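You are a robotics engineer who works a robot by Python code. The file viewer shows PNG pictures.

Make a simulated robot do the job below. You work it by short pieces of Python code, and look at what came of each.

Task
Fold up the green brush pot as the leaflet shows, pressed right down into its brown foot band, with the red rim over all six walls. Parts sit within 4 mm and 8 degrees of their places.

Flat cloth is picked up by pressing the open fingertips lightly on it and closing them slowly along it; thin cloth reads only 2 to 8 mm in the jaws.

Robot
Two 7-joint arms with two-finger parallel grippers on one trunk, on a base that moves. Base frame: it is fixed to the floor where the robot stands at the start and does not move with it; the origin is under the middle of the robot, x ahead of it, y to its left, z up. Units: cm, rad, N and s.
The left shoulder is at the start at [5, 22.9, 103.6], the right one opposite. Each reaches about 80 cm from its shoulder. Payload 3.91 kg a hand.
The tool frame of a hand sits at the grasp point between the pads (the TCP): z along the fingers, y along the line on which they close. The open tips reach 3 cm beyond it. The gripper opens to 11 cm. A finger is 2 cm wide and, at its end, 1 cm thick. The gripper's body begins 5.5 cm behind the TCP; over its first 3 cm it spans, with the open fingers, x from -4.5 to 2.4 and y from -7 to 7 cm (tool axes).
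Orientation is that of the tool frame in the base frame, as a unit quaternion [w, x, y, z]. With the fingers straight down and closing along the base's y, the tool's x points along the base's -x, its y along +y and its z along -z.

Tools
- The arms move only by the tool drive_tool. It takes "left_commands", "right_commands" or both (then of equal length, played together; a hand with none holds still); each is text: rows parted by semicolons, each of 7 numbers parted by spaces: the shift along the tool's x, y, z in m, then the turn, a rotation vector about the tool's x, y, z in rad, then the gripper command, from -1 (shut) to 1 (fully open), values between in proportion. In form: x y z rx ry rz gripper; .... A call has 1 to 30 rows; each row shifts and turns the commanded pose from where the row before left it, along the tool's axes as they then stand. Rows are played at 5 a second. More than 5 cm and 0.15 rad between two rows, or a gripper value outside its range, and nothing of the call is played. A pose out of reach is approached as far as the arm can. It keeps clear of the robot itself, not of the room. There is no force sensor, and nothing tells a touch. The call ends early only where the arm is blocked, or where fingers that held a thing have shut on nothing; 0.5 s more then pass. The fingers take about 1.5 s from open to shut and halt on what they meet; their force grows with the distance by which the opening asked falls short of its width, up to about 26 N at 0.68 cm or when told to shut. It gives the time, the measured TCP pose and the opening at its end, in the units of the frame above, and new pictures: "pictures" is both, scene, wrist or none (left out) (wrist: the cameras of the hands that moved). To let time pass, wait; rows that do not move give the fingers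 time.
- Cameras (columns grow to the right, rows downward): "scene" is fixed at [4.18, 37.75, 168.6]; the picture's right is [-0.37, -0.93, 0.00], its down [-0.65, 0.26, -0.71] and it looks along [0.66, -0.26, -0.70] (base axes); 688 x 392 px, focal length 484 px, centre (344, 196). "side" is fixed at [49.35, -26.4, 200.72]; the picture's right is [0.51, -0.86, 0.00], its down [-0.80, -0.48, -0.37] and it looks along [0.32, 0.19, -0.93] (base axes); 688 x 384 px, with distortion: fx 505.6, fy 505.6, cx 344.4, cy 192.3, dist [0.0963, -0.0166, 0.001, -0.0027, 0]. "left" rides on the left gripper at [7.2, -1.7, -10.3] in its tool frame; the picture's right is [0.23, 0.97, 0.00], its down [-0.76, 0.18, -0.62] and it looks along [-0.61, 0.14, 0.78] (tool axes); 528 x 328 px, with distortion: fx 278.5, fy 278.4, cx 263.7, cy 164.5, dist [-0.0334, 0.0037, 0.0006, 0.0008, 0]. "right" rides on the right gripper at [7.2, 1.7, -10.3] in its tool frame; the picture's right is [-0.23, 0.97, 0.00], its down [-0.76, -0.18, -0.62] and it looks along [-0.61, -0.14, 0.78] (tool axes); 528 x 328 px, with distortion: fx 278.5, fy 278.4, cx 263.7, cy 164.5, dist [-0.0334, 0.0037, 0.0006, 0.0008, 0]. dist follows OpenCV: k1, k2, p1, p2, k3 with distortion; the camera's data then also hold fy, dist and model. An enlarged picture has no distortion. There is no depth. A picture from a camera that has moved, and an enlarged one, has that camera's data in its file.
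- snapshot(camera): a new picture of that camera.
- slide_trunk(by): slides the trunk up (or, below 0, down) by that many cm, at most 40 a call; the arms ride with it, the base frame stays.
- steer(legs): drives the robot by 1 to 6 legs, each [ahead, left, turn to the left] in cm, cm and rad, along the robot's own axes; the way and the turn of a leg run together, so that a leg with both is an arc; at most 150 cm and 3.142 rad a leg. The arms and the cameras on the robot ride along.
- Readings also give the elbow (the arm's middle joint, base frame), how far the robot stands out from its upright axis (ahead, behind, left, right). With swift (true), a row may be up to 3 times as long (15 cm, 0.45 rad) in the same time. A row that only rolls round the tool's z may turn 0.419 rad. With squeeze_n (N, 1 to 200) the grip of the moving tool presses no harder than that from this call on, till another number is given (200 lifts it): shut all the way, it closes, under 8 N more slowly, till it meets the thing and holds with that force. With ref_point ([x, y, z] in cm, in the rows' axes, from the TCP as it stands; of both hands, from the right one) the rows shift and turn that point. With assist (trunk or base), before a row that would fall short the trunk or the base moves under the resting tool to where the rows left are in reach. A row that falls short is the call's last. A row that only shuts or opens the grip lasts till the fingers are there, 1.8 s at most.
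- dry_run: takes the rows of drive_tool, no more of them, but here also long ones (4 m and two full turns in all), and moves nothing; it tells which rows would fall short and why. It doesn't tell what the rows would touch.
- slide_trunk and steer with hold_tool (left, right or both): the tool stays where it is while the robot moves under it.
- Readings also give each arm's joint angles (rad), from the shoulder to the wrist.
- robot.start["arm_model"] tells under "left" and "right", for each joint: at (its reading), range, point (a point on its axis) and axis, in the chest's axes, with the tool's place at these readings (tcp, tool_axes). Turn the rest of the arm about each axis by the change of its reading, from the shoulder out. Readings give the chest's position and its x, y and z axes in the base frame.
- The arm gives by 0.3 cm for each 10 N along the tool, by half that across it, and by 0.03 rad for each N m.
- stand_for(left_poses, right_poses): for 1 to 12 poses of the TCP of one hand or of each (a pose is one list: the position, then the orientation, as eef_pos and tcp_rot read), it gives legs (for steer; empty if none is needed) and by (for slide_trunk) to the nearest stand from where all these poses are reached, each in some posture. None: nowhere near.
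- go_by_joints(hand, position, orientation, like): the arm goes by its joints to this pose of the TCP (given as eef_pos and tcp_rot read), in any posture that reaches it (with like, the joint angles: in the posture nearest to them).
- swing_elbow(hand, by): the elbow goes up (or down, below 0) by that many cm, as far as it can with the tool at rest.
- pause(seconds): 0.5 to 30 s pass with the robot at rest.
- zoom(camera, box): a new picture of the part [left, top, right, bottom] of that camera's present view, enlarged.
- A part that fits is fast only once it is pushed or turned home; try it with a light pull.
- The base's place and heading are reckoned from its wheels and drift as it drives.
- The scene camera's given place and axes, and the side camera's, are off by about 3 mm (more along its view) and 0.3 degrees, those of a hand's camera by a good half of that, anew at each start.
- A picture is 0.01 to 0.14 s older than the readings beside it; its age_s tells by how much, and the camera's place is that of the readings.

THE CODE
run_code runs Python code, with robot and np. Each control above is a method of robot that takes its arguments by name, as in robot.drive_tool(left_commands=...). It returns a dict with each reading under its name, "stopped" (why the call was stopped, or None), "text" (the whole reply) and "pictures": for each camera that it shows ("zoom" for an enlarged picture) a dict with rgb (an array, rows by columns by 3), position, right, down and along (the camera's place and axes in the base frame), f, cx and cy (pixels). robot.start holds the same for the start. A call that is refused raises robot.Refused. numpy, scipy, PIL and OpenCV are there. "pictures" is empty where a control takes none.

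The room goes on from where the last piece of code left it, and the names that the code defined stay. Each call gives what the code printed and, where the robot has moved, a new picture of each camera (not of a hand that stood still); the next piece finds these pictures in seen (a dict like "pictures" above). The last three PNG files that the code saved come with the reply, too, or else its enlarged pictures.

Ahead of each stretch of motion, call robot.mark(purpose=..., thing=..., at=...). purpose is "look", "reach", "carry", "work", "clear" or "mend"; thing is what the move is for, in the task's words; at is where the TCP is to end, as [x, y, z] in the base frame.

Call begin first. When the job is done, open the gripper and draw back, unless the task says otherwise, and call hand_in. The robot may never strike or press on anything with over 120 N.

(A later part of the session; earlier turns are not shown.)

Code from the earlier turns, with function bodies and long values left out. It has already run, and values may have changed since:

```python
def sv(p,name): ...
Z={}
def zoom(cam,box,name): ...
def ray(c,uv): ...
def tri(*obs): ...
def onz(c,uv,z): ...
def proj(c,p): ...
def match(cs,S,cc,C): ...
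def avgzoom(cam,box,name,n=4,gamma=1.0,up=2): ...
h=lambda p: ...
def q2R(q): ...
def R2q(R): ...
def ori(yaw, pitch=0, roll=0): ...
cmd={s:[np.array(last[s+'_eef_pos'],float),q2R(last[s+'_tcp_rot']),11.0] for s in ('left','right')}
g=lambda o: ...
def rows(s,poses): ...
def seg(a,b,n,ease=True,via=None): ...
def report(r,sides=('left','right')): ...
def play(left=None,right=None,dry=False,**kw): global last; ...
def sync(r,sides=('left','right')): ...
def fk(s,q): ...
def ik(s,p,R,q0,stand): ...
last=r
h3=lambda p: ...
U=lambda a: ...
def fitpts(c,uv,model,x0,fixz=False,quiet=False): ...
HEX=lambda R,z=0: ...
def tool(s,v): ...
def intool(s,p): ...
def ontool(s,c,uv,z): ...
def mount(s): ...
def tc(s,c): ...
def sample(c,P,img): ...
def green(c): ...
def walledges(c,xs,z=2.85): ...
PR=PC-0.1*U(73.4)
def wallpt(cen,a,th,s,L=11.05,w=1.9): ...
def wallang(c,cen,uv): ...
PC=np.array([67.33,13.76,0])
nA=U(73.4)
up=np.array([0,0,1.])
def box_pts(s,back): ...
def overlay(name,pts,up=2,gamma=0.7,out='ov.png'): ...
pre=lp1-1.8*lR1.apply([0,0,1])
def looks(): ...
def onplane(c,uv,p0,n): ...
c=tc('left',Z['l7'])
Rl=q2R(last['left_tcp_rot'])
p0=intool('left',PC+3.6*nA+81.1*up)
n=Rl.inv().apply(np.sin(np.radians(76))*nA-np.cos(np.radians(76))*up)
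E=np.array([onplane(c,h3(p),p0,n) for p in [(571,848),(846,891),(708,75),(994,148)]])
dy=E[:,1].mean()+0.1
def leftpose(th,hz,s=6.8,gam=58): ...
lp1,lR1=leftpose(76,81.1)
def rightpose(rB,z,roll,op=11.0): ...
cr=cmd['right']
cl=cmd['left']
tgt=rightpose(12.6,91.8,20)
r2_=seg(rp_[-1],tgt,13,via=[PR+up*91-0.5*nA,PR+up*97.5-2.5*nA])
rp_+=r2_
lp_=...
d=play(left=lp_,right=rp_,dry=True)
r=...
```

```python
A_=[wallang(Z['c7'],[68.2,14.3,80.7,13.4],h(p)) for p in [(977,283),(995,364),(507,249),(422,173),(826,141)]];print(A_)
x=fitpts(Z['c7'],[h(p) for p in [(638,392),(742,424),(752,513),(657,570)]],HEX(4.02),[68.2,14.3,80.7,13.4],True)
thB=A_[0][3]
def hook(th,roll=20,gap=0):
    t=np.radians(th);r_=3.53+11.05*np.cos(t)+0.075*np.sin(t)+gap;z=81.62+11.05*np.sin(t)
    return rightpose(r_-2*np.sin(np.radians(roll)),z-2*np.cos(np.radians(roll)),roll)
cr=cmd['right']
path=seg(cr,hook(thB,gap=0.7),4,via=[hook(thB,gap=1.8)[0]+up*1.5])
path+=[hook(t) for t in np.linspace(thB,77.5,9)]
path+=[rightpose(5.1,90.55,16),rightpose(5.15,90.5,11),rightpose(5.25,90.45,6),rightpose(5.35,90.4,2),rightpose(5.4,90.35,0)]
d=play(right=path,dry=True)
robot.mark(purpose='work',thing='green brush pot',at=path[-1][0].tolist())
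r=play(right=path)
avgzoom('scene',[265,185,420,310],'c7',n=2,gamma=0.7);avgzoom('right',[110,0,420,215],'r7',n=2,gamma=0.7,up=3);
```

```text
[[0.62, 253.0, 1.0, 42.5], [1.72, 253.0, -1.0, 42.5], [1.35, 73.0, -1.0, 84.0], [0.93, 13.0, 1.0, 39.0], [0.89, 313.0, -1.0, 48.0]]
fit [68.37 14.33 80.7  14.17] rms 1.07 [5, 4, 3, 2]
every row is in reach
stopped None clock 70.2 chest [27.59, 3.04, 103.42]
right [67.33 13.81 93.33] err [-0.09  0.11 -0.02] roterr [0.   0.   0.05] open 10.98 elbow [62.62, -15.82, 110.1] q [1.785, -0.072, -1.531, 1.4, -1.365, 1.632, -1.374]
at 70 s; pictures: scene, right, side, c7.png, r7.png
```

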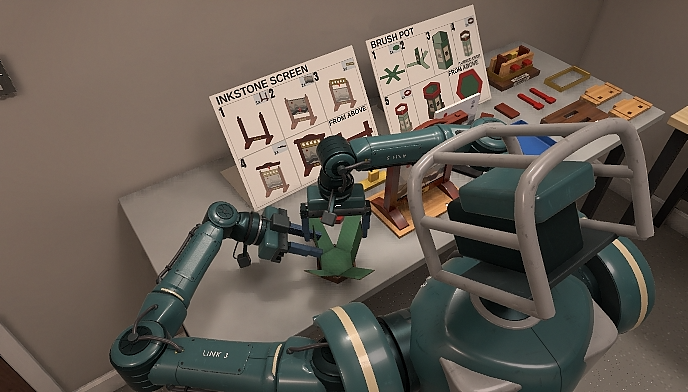

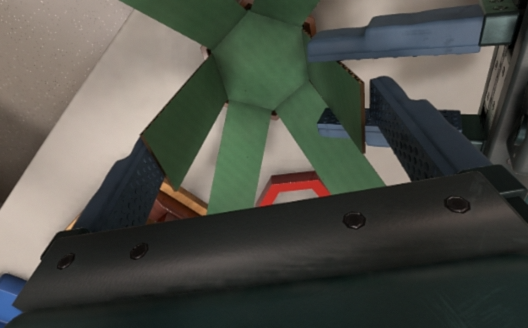

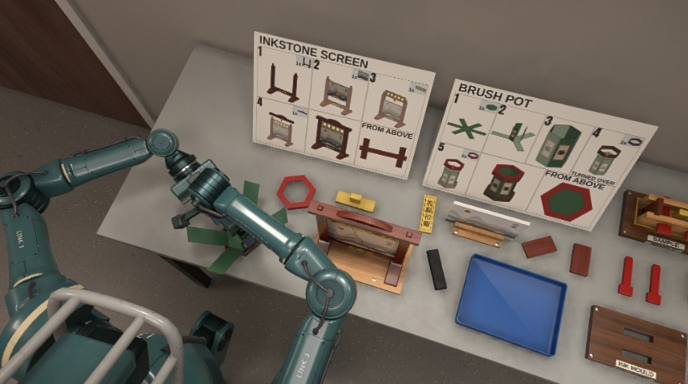

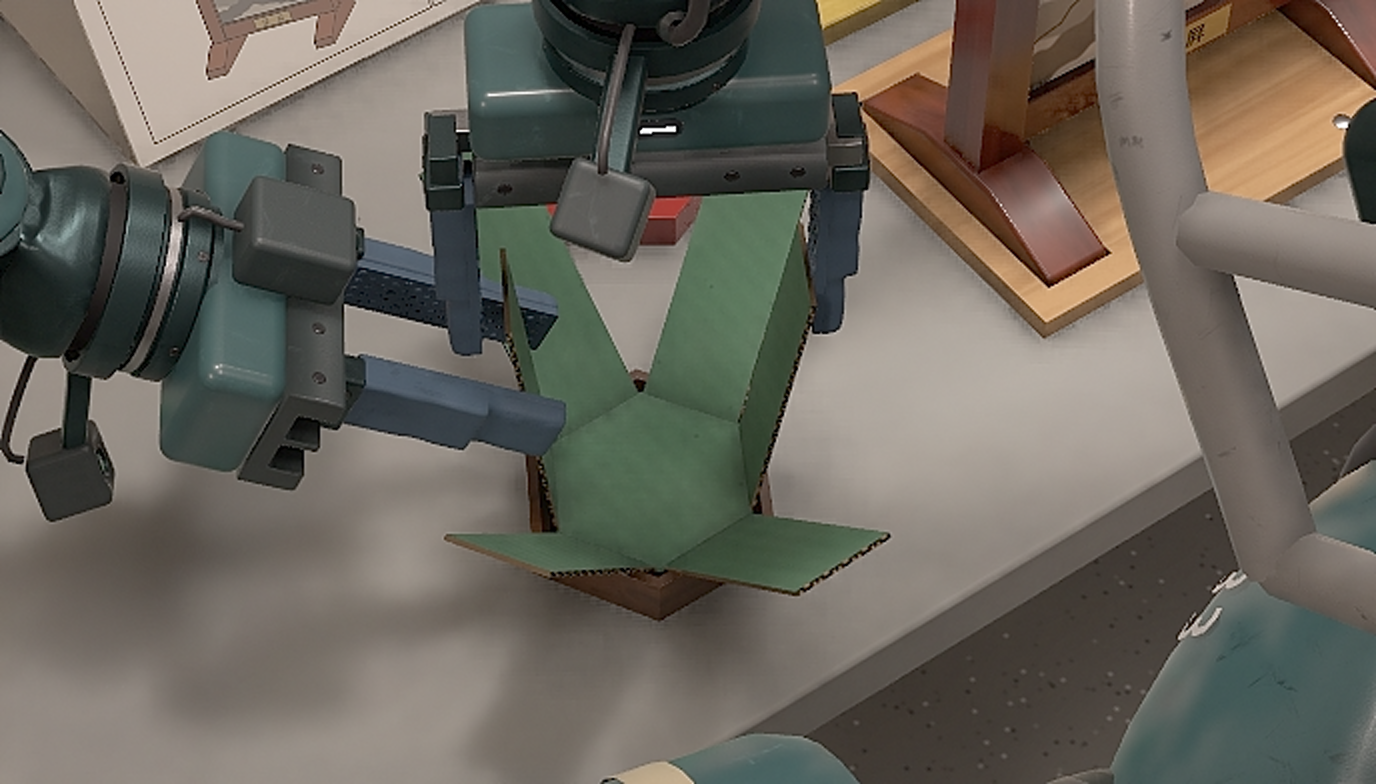

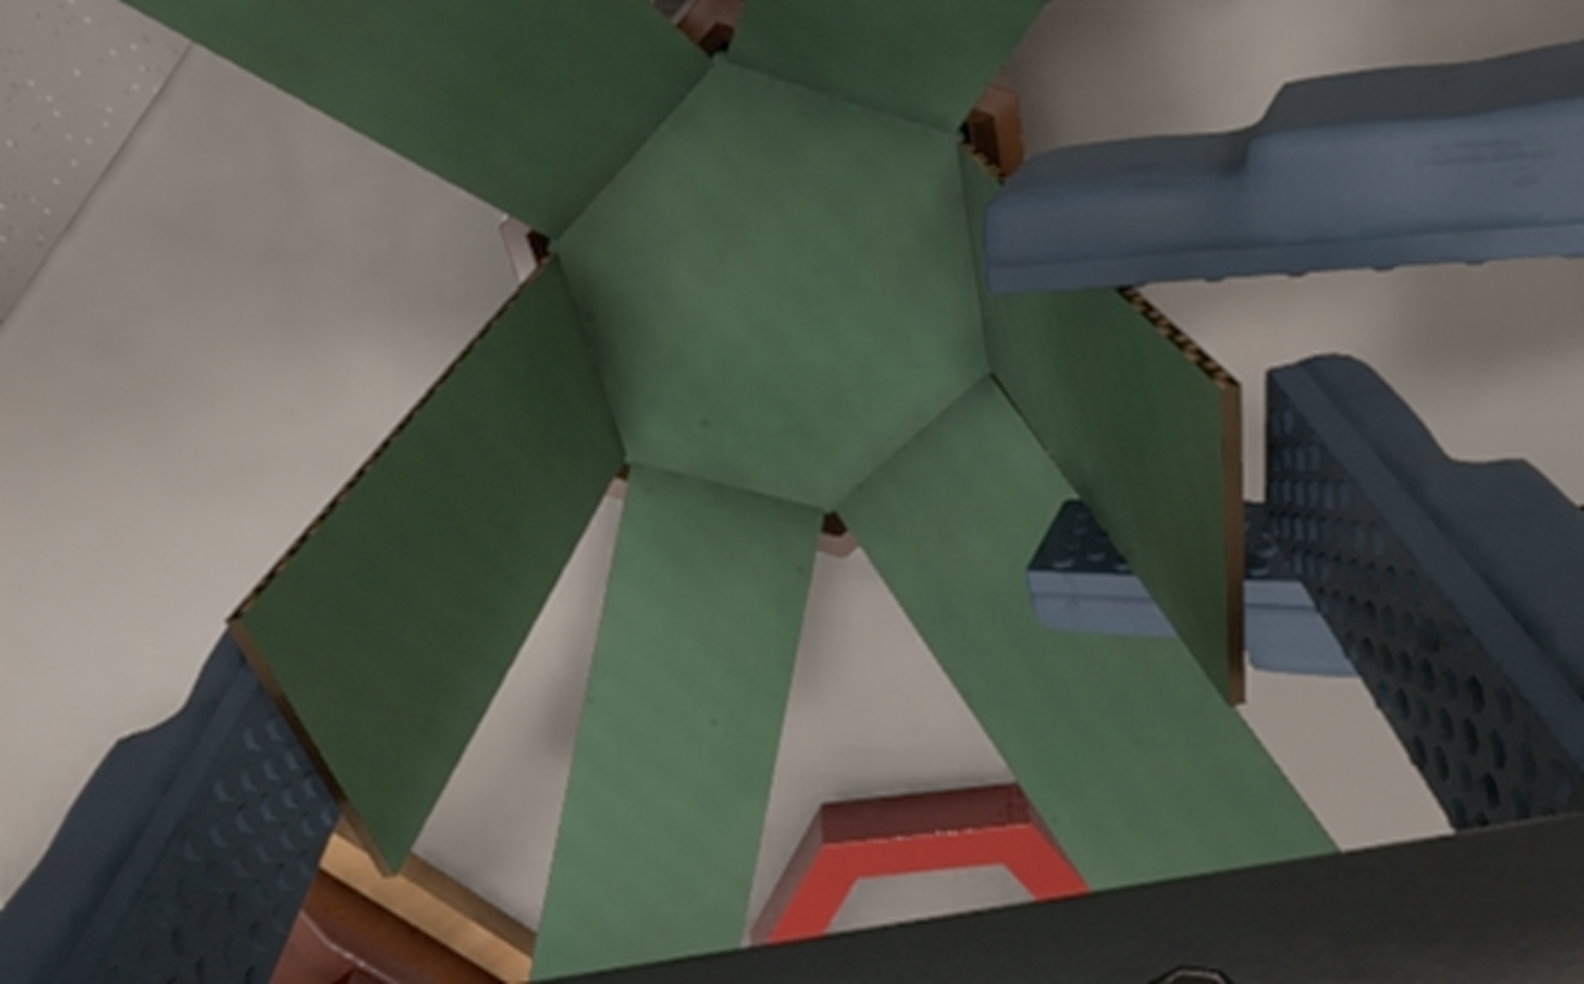

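```python
c=tc('right',Z['r7'])
for z in (0.6,0.75): print([onz(c,h3(p),z) for p in [(1230,385),(1237,704),(236,620),(391,875)]])
x1=fitpts(c,[h3(p) for p in [(719,53),(960,134),(549,248),(830,512),(627,463)]],HEX(4.03),[0,0,11.7,30])
x2=fitpts(c,[h3(p) for p in [(1017,92),(500,226),(839,557)]],HEX(5.0),[0,0,x1[2]-0.25,30],True)
```

```text
[array([2.01, 4.59, 0.6 ]), array([-1.65,  4.62,  0.6 ]), array([ 1.77, -5.37,  0.6 ]), array([-1.95, -5.34,  0.6 ])]
[array([1.94, 4.63, 0.75]), array([-1.77,  4.67,  0.75]), array([ 1.7 , -5.47,  0.75]), array([-2.07, -5.43,  0.75])]
fit [-0.03 -0.1  11.48 28.97] rms 0.69 [5, 0, 4, 2, 3]
fit [-0.   -0.02 11.23 29.98] rms 1.34 [0, 4, 2]
at 70 s; pictures: none, as the robot has not moved
```

```python
cl=cmd['left'];cr=cmd['right'];RV=ori(-16.6)
PR2=PR+0.05*nA
lw=np.array([75.5,29.5,96.5])
robot.mark(purpose='clear',thing='green brush pot',at=lw.tolist())
r=play(left=[[cl[0],cl[1],0.0]]*2+[[cl[0],cl[1],5.0]]*3,right=[[PR2+up*93.35,RV,9.6]]*5)
zt=cl[1].apply([0,0,1])
lp_=seg(cmd['left'],[lw,ori(-111.4,30),11.0],11,via=[cl[0]-6*zt+up*1.0])
for i,p in enumerate(lp_): p[2]=5.0 if i<4 else 11.0
rp_=[[PR2+up*93.35,RV,9.6]]*3+seg([PR2+up*93.35,RV,9.0],[PR2+up*87.3,RV,7.35],10)
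for i,p in enumerate(rp_[3:]): p[2]=max(7.35,9.15-0.45*i)
robot.mark(purpose='work',thing='green brush pot',at=(PR2+up*85.6).tolist())
r=play(left=lp_,right=rp_)
def looks():
    avgzoom('scene',[275,200,400,300],'c7',n=2,gamma=0.7);avgzoom('right',[110,0,420,215],'r7',n=2,gamma=0.7,up=3);avgzoom('left',[130,0,400,215],'l7',n=2,gamma=0.7,up=3)
looks()
```

```text
stopped None clock 72.6 chest [27.6, 3.03, 103.42]
left [69.12 19.66 89.26] err [0.04 0.12 0.02] roterr [-0.21 -0.07  0.18] open 5.05 elbow [48.57, 52.14, 99.02] q [1.26, 1.073, -1.354, 1.721, 2.522, -1.239, -1.449]
right [67.32 13.78 93.35] err [-0.09  0.13  0.  ] roterr [-0.02 -0.11  0.05] open 9.52 elbow [62.62, -15.82, 110.1] q [1.785, -0.07, -1.531, 1.4, -1.365, 1.632, -1.374]
stopped None clock 75.5 chest [27.6, 3.03, 103.45]
left [75.35 29.48 96.68] err [-0.15 -0.02  0.18] roterr [ 0.21 -0.1   0.07] open 10.95 elbow [52.01, 49.93, 105.58] q [1.653, 0.953, -1.388, 1.428, 2.108, -1.738, -1.349]
right [67.23 13.77 87.21] err [-0.18  0.12 -0.09] roterr [-0.13 -0.1   0.16] open 7.23 elbow [62.97, -15.92, 106.99] q [1.689, -0.065, -1.613, 1.442, -1.449, 1.538, -1.354]
at 76 s; pictures: scene, right, left, side, c7.png, r7.png, l7.png
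```

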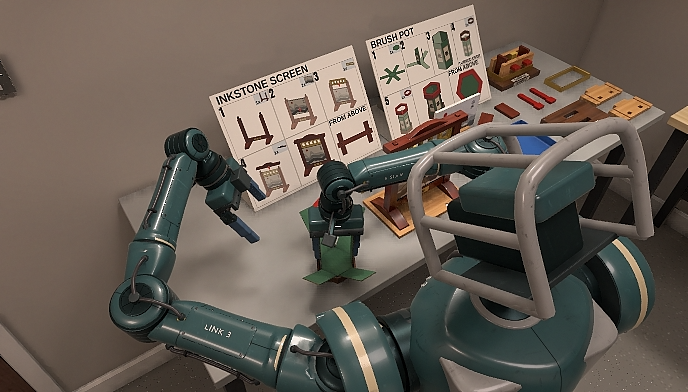

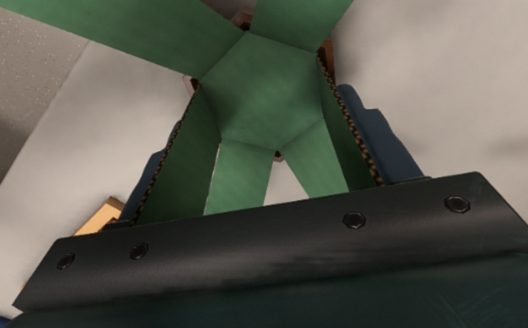

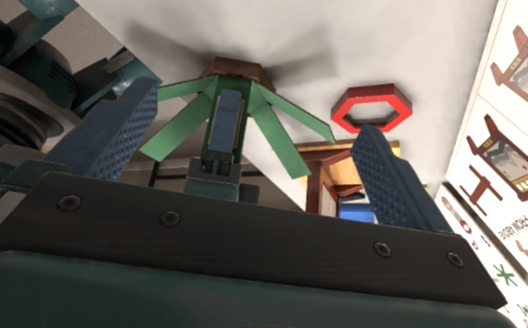

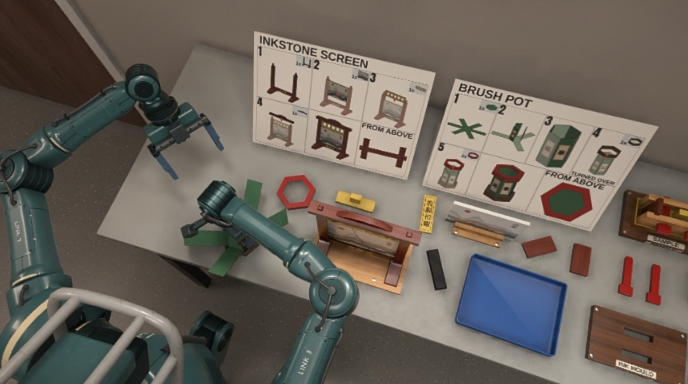

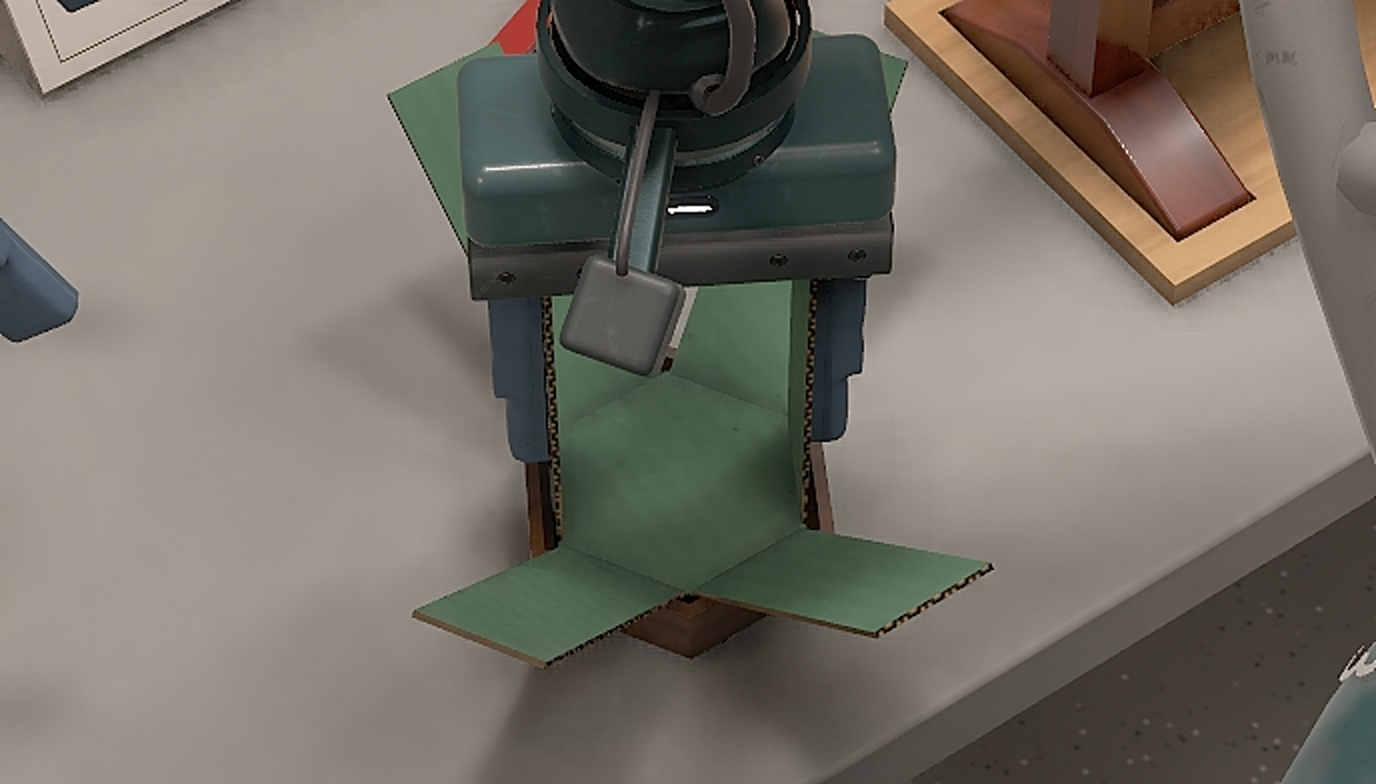

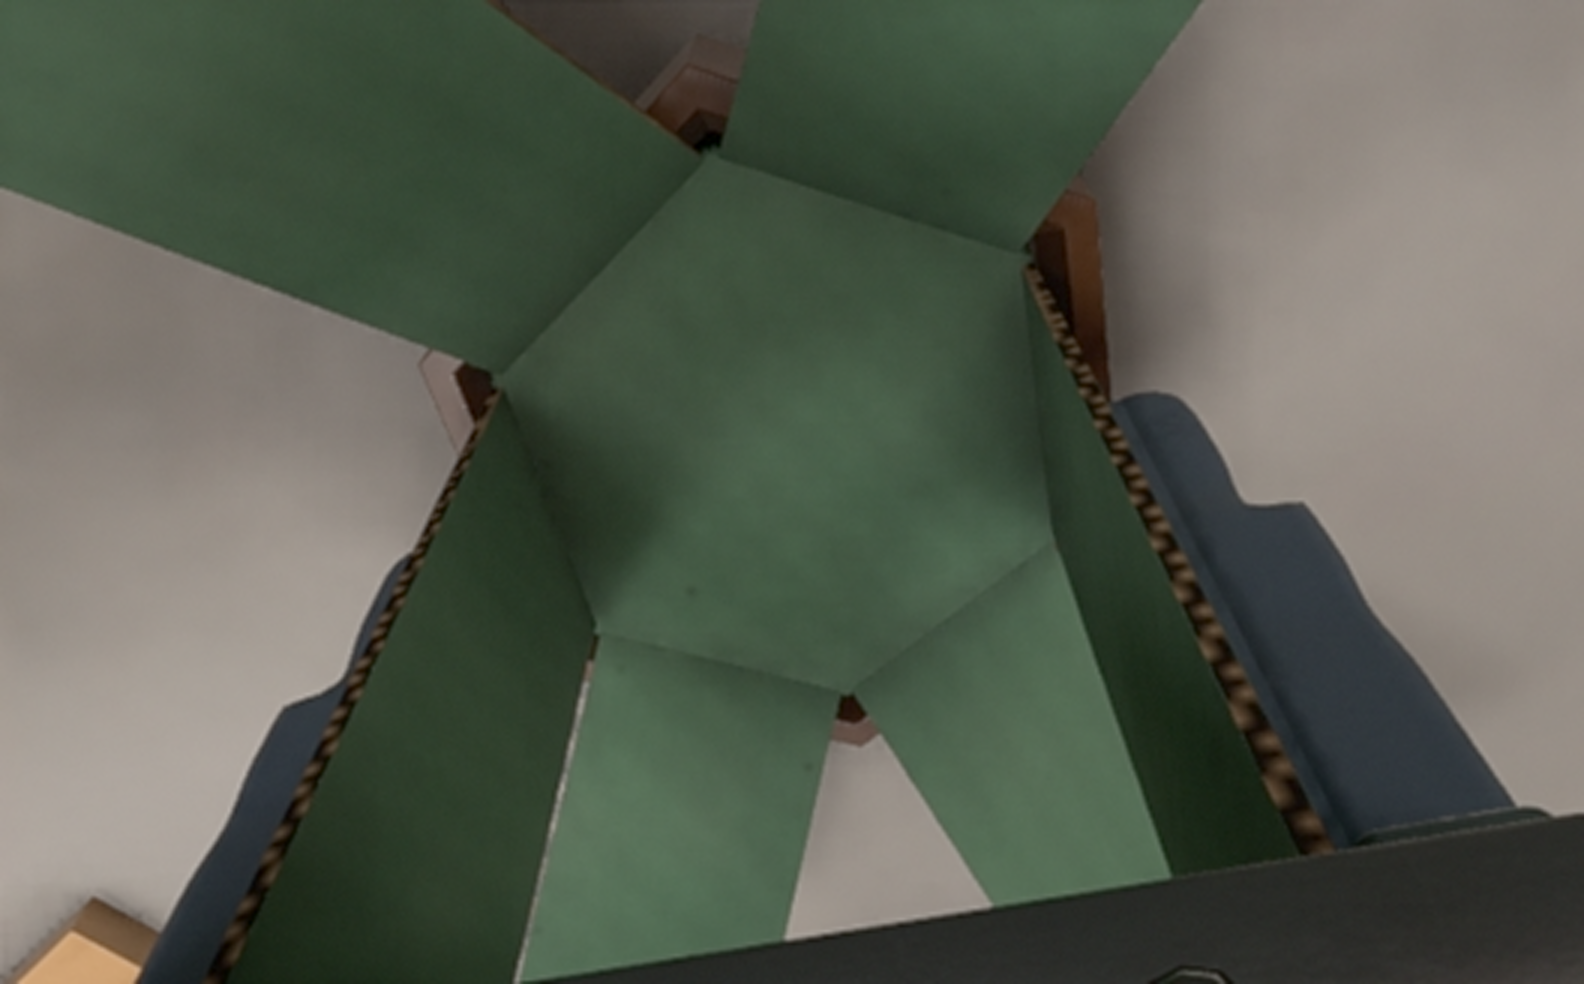

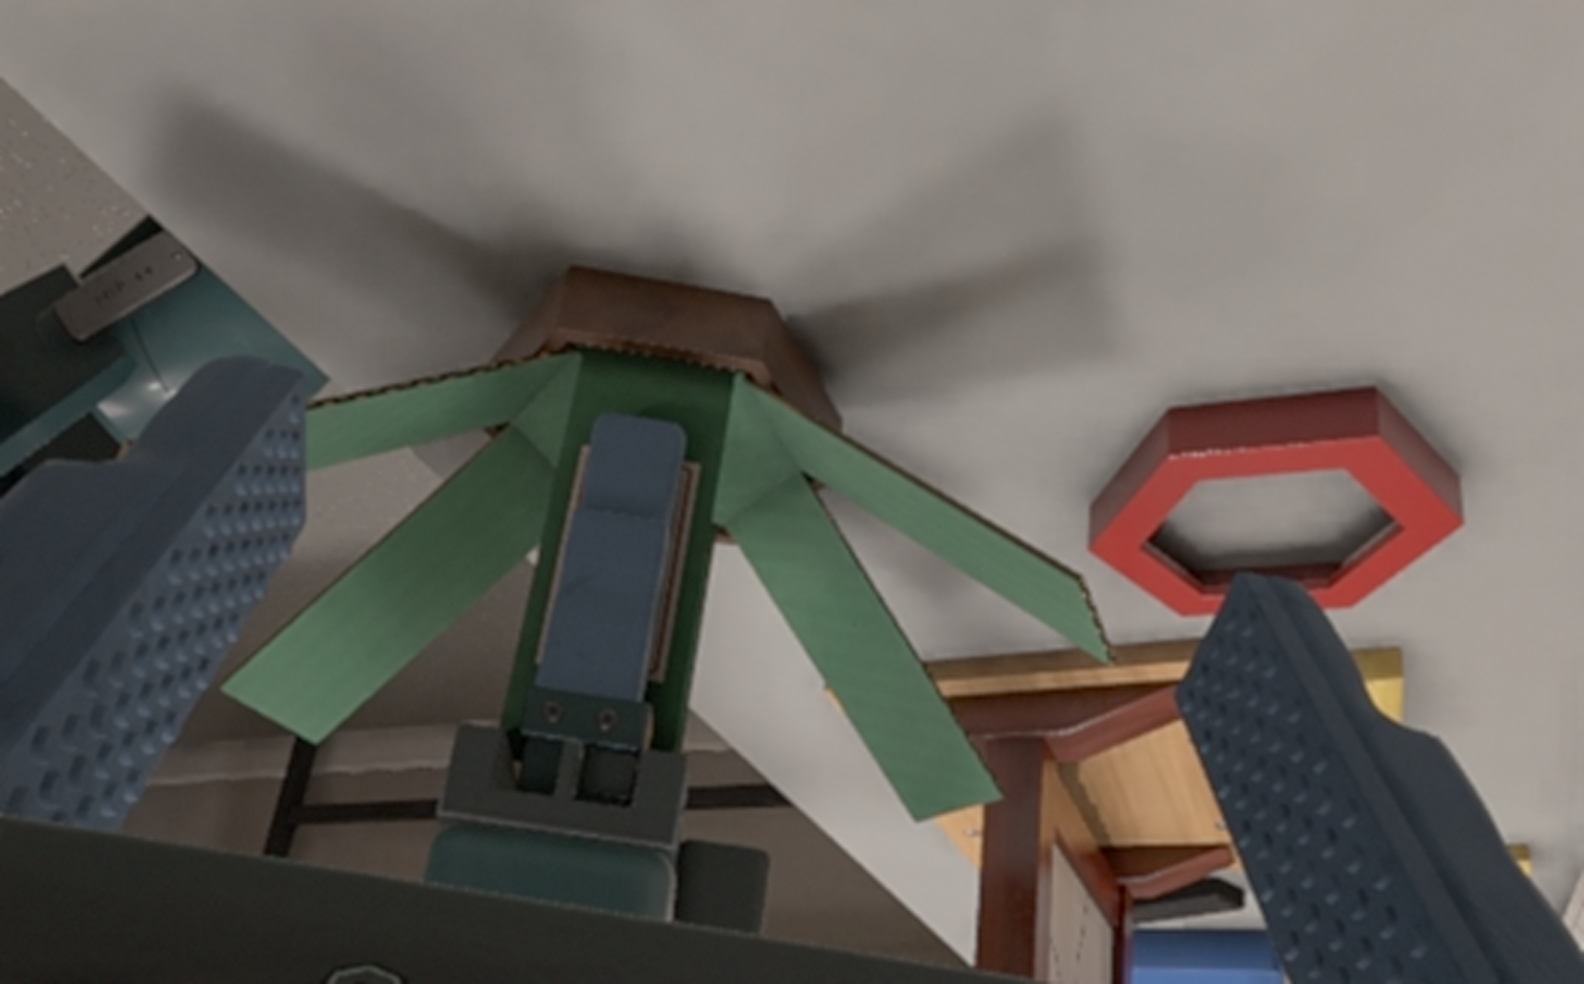

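```python
rimL=fitpts(Z['l7'],[h3(p) for p in [(1170,455),(1379,436),(1463,521),(1353,605),(1181,615),(1089,549),(1167,409),(1377,386)]],HEX(4.99)+HEX(4.99,-1.5),[84.2,8.6,81.3,38.5])
cr=cmd['right']
r=play(right=seg(cr,[PR2+up*85.2,RV,7.35],12,ease=False))
looks()
```

```text
fit [83.89  8.45 80.99 38.38] rms 0.41 [1, 0, 5, 4, 3, 2, 7, 6]
stopped None clock 78.0 chest [27.56, 3.01, 103.46]
right [67.27 13.72 85.57] err [-0.14  0.07  0.37] roterr [-0.02 -0.11  0.16] open 7.24 elbow [63.09, -15.71, 106.6] q [1.66, -0.066, -1.637, 1.443, -1.475, 1.51, -1.353]
at 78 s; pictures: scene, right, side, c7.png, r7.png, l7.png
```

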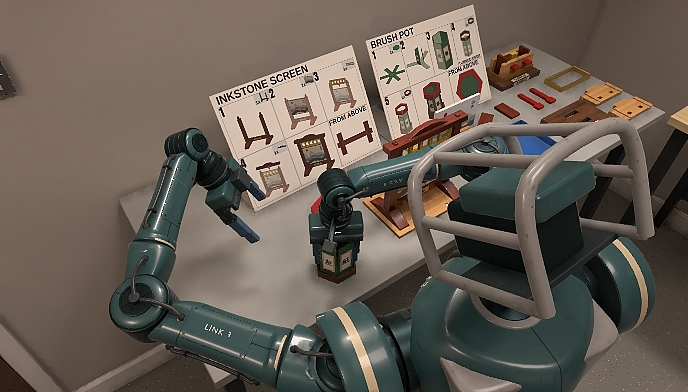

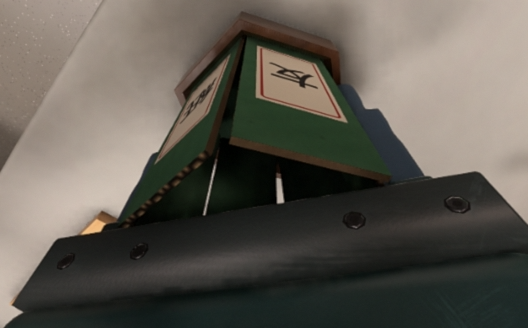

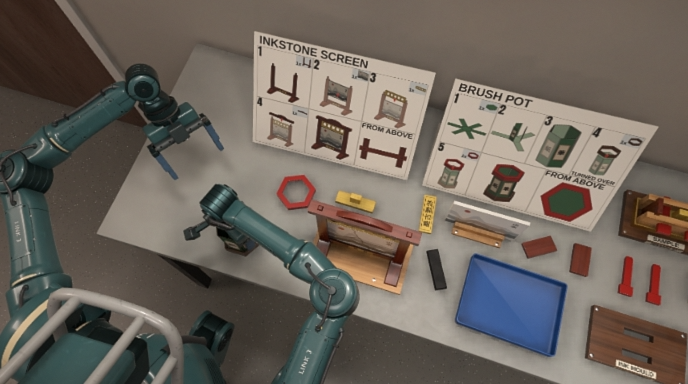

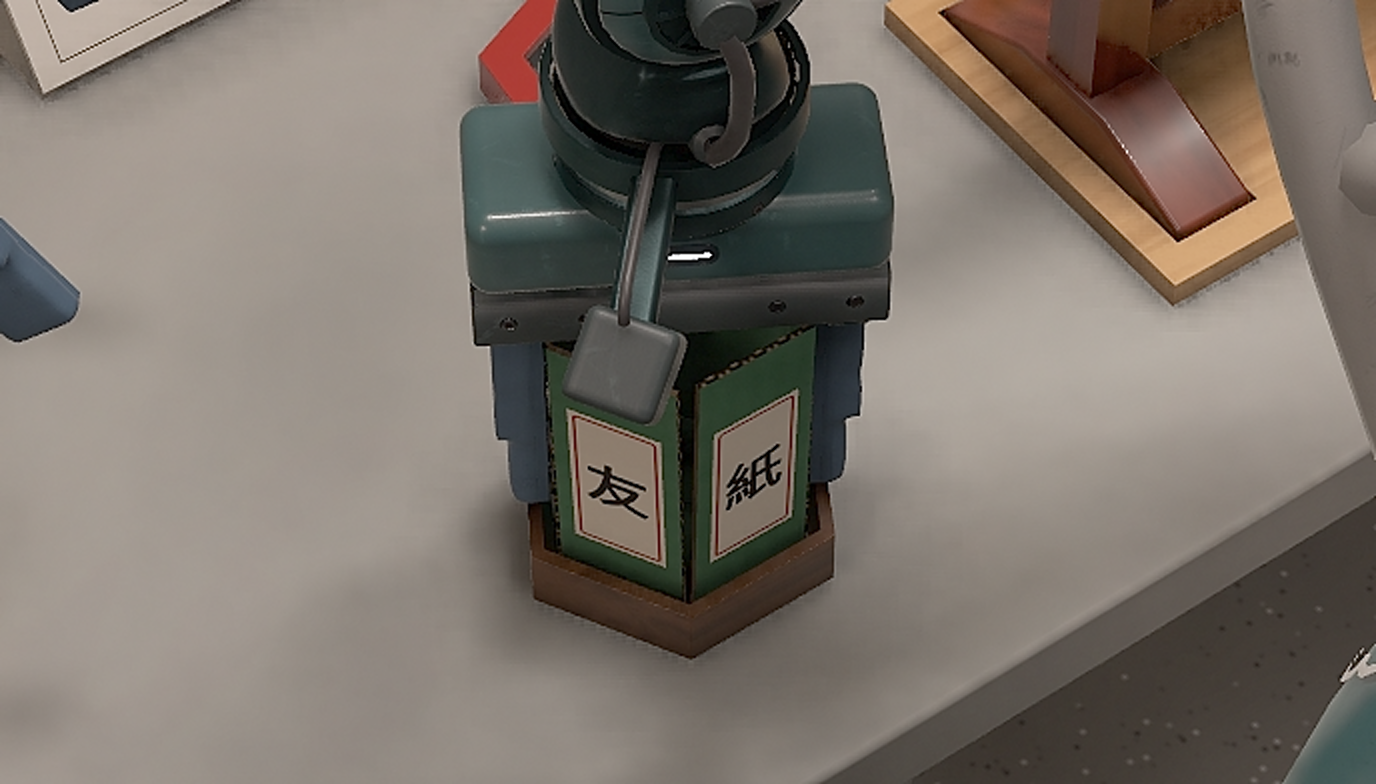

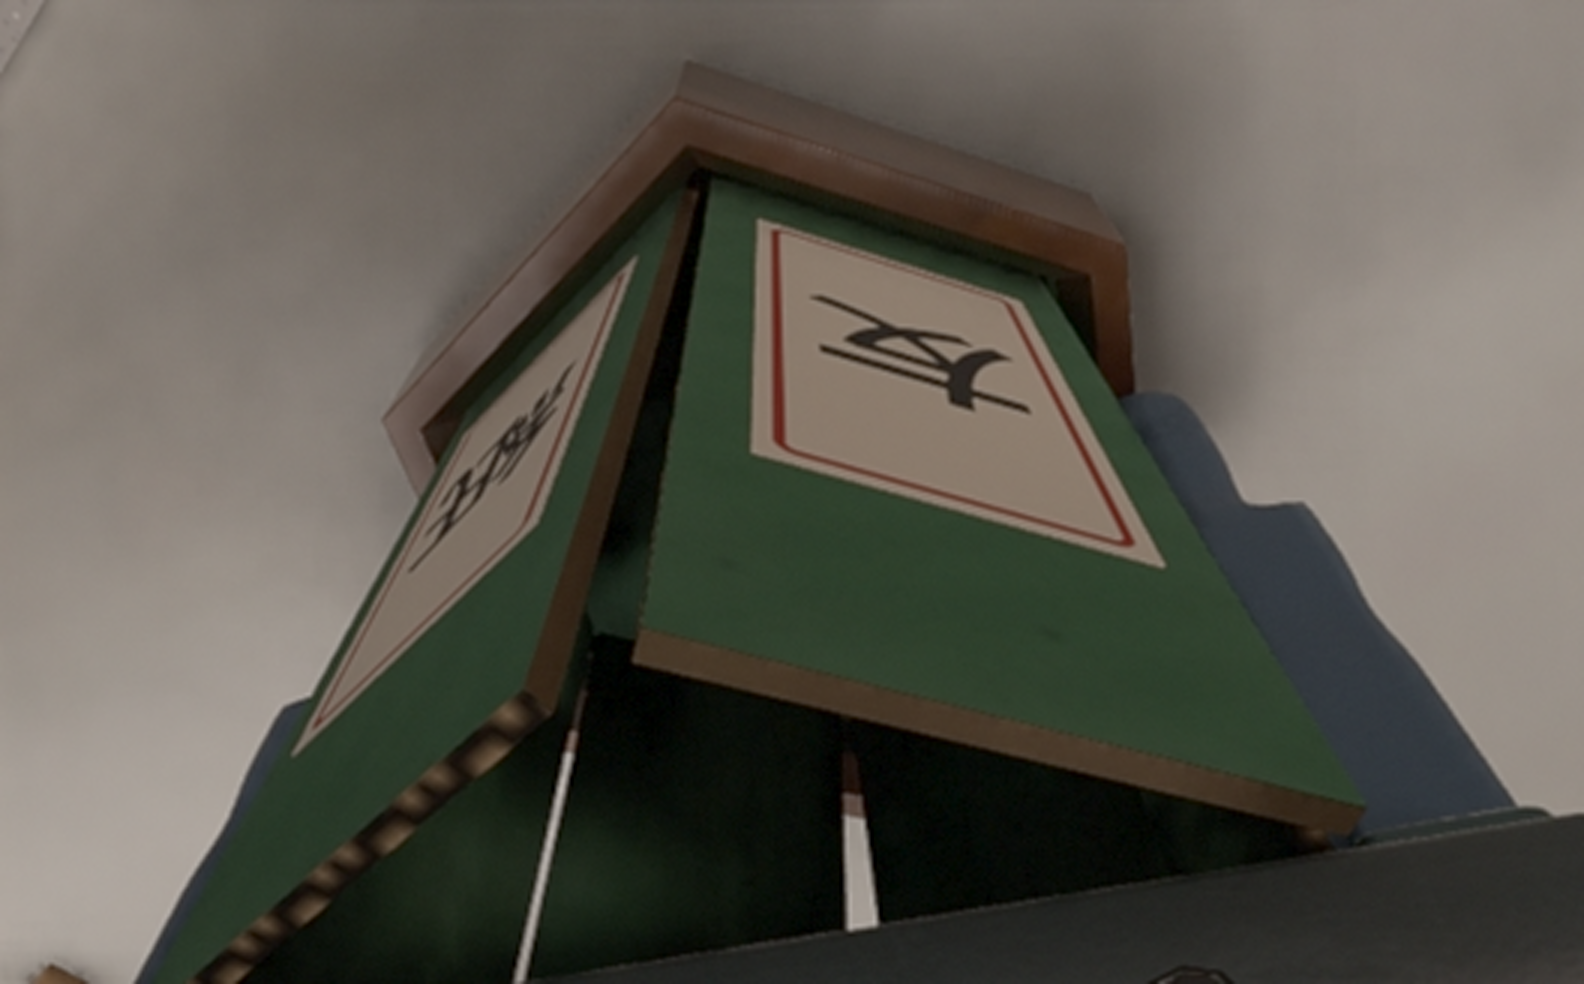

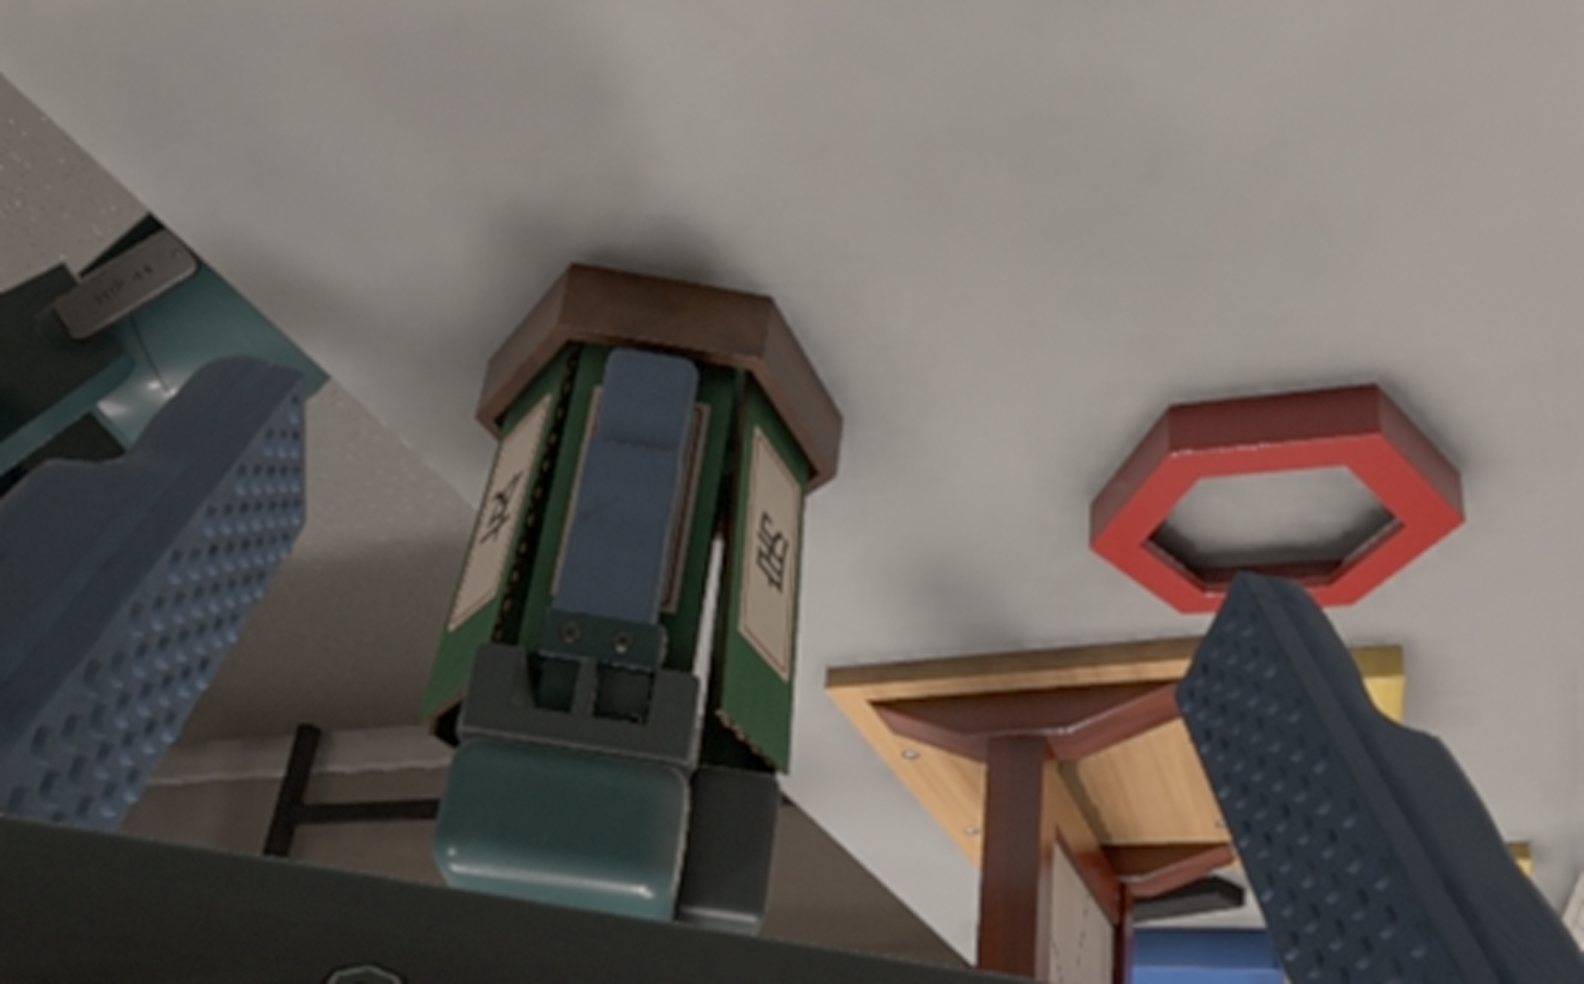

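```python
c=tc('right',Z['r7'])
for z in(-5.5,-5.4):
    P=np.array([onz(c,h3(p),z) for p in [(640,629),(1366,806),(528,686),(190,978),(633,662)]]);print(P,np.linalg.norm(P[0]-P[1]),P[0]@U(30),P[1]@U(30),P[2]@U(-30),P[3]@U(-30),P[4]@U(30))
x2=fitpts(c,[h3(p) for p in [(677,96),(1127,242),(383,420)]],HEX(5.0),[0,0,3.7,30])
cr=cmd['right']
r=play(right=seg(cr,[PR2+up*84.55,RV,7.35],4))
```

```text
[[ 4.35  0.35 -5.5 ]
 [ 2.5   3.62 -5.5 ]
 [ 4.17 -0.26 -5.5 ]
 [ 2.68 -2.86 -5.5 ]
 [ 4.18  0.26 -5.5 ]] 3.757020727292422 3.942822566513488 3.975724622855049 3.736741698923315 3.7458039421795224 3.7566515799289775
[[ 4.29  0.32 -5.4 ]
 [ 2.4   3.66 -5.4 ]
 [ 4.1  -0.3  -5.4 ]
 [ 2.58 -2.95 -5.4 ]
 [ 4.12  0.23 -5.4 ]] 3.835291992444347 3.877352559414853 3.9109400752635297 3.702395007083219 3.7116460470739296 3.6873030106098326
fit [-0.11  0.04  3.69 29.67] rms 0.24 [5, 0, 4]
stopped None clock 78.9 chest [27.43, 2.93, 103.45]
right [67.26 13.75 85.54] err [-0.15  0.1   0.99] roterr [0.   0.   0.16] open 7.24 elbow [63.14, -15.91, 106.03] q [1.658, -0.066, -1.637, 1.44, -1.475, 1.508, -1.354]
at 79 s; pictures: scene, side
```

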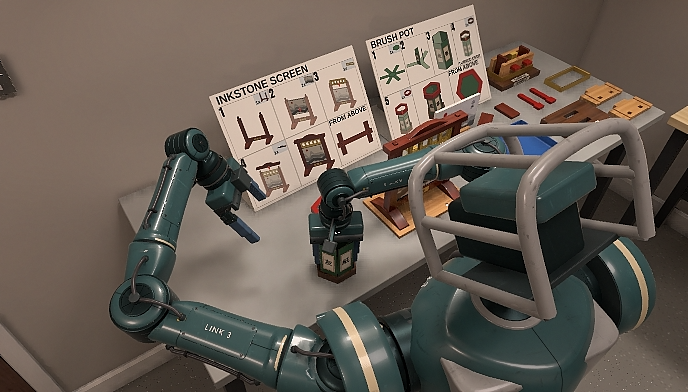

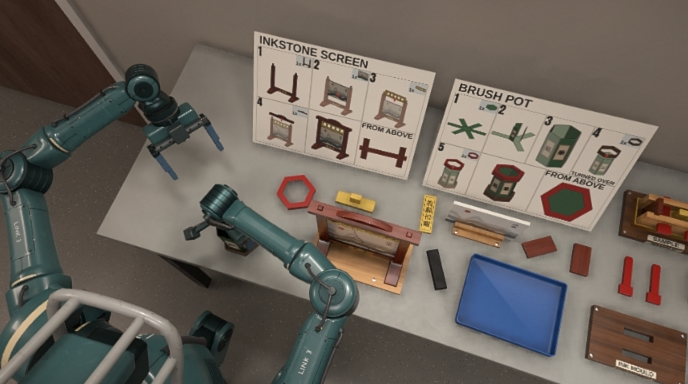

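```python
cr=cmd['right']
robot.mark(purpose='clear',thing='green brush pot',at=[58,-1,98])
path=seg(cr,[PR2+up*92.6,RV,9.6],9)
for i,p in enumerate(path): p[2]=9.6
r=play(right=[[cr[0]+up*0.5,RV,9.6],[cr[0]+up*0.8,RV,9.6],[cr[0]+up*1.0,RV,9.6]]+seg([cr[0]+up*1.0,RV,9.6],[PR2+up*92.6,RV,9.6],7))
looks()
```

```text
stopped None clock 81.2 chest [27.57, 3.0, 103.51]
right [67.26 13.75 92.59] err [-0.15  0.1  -0.01] roterr [0.24 0.08 0.05] open 9.64 elbow [62.41, -15.76, 109.76] q [1.768, -0.066, -1.536, 1.412, -1.381, 1.62, -1.368]
at 81 s; pictures: scene, right, side, c7.png, r7.png, l7.png
```

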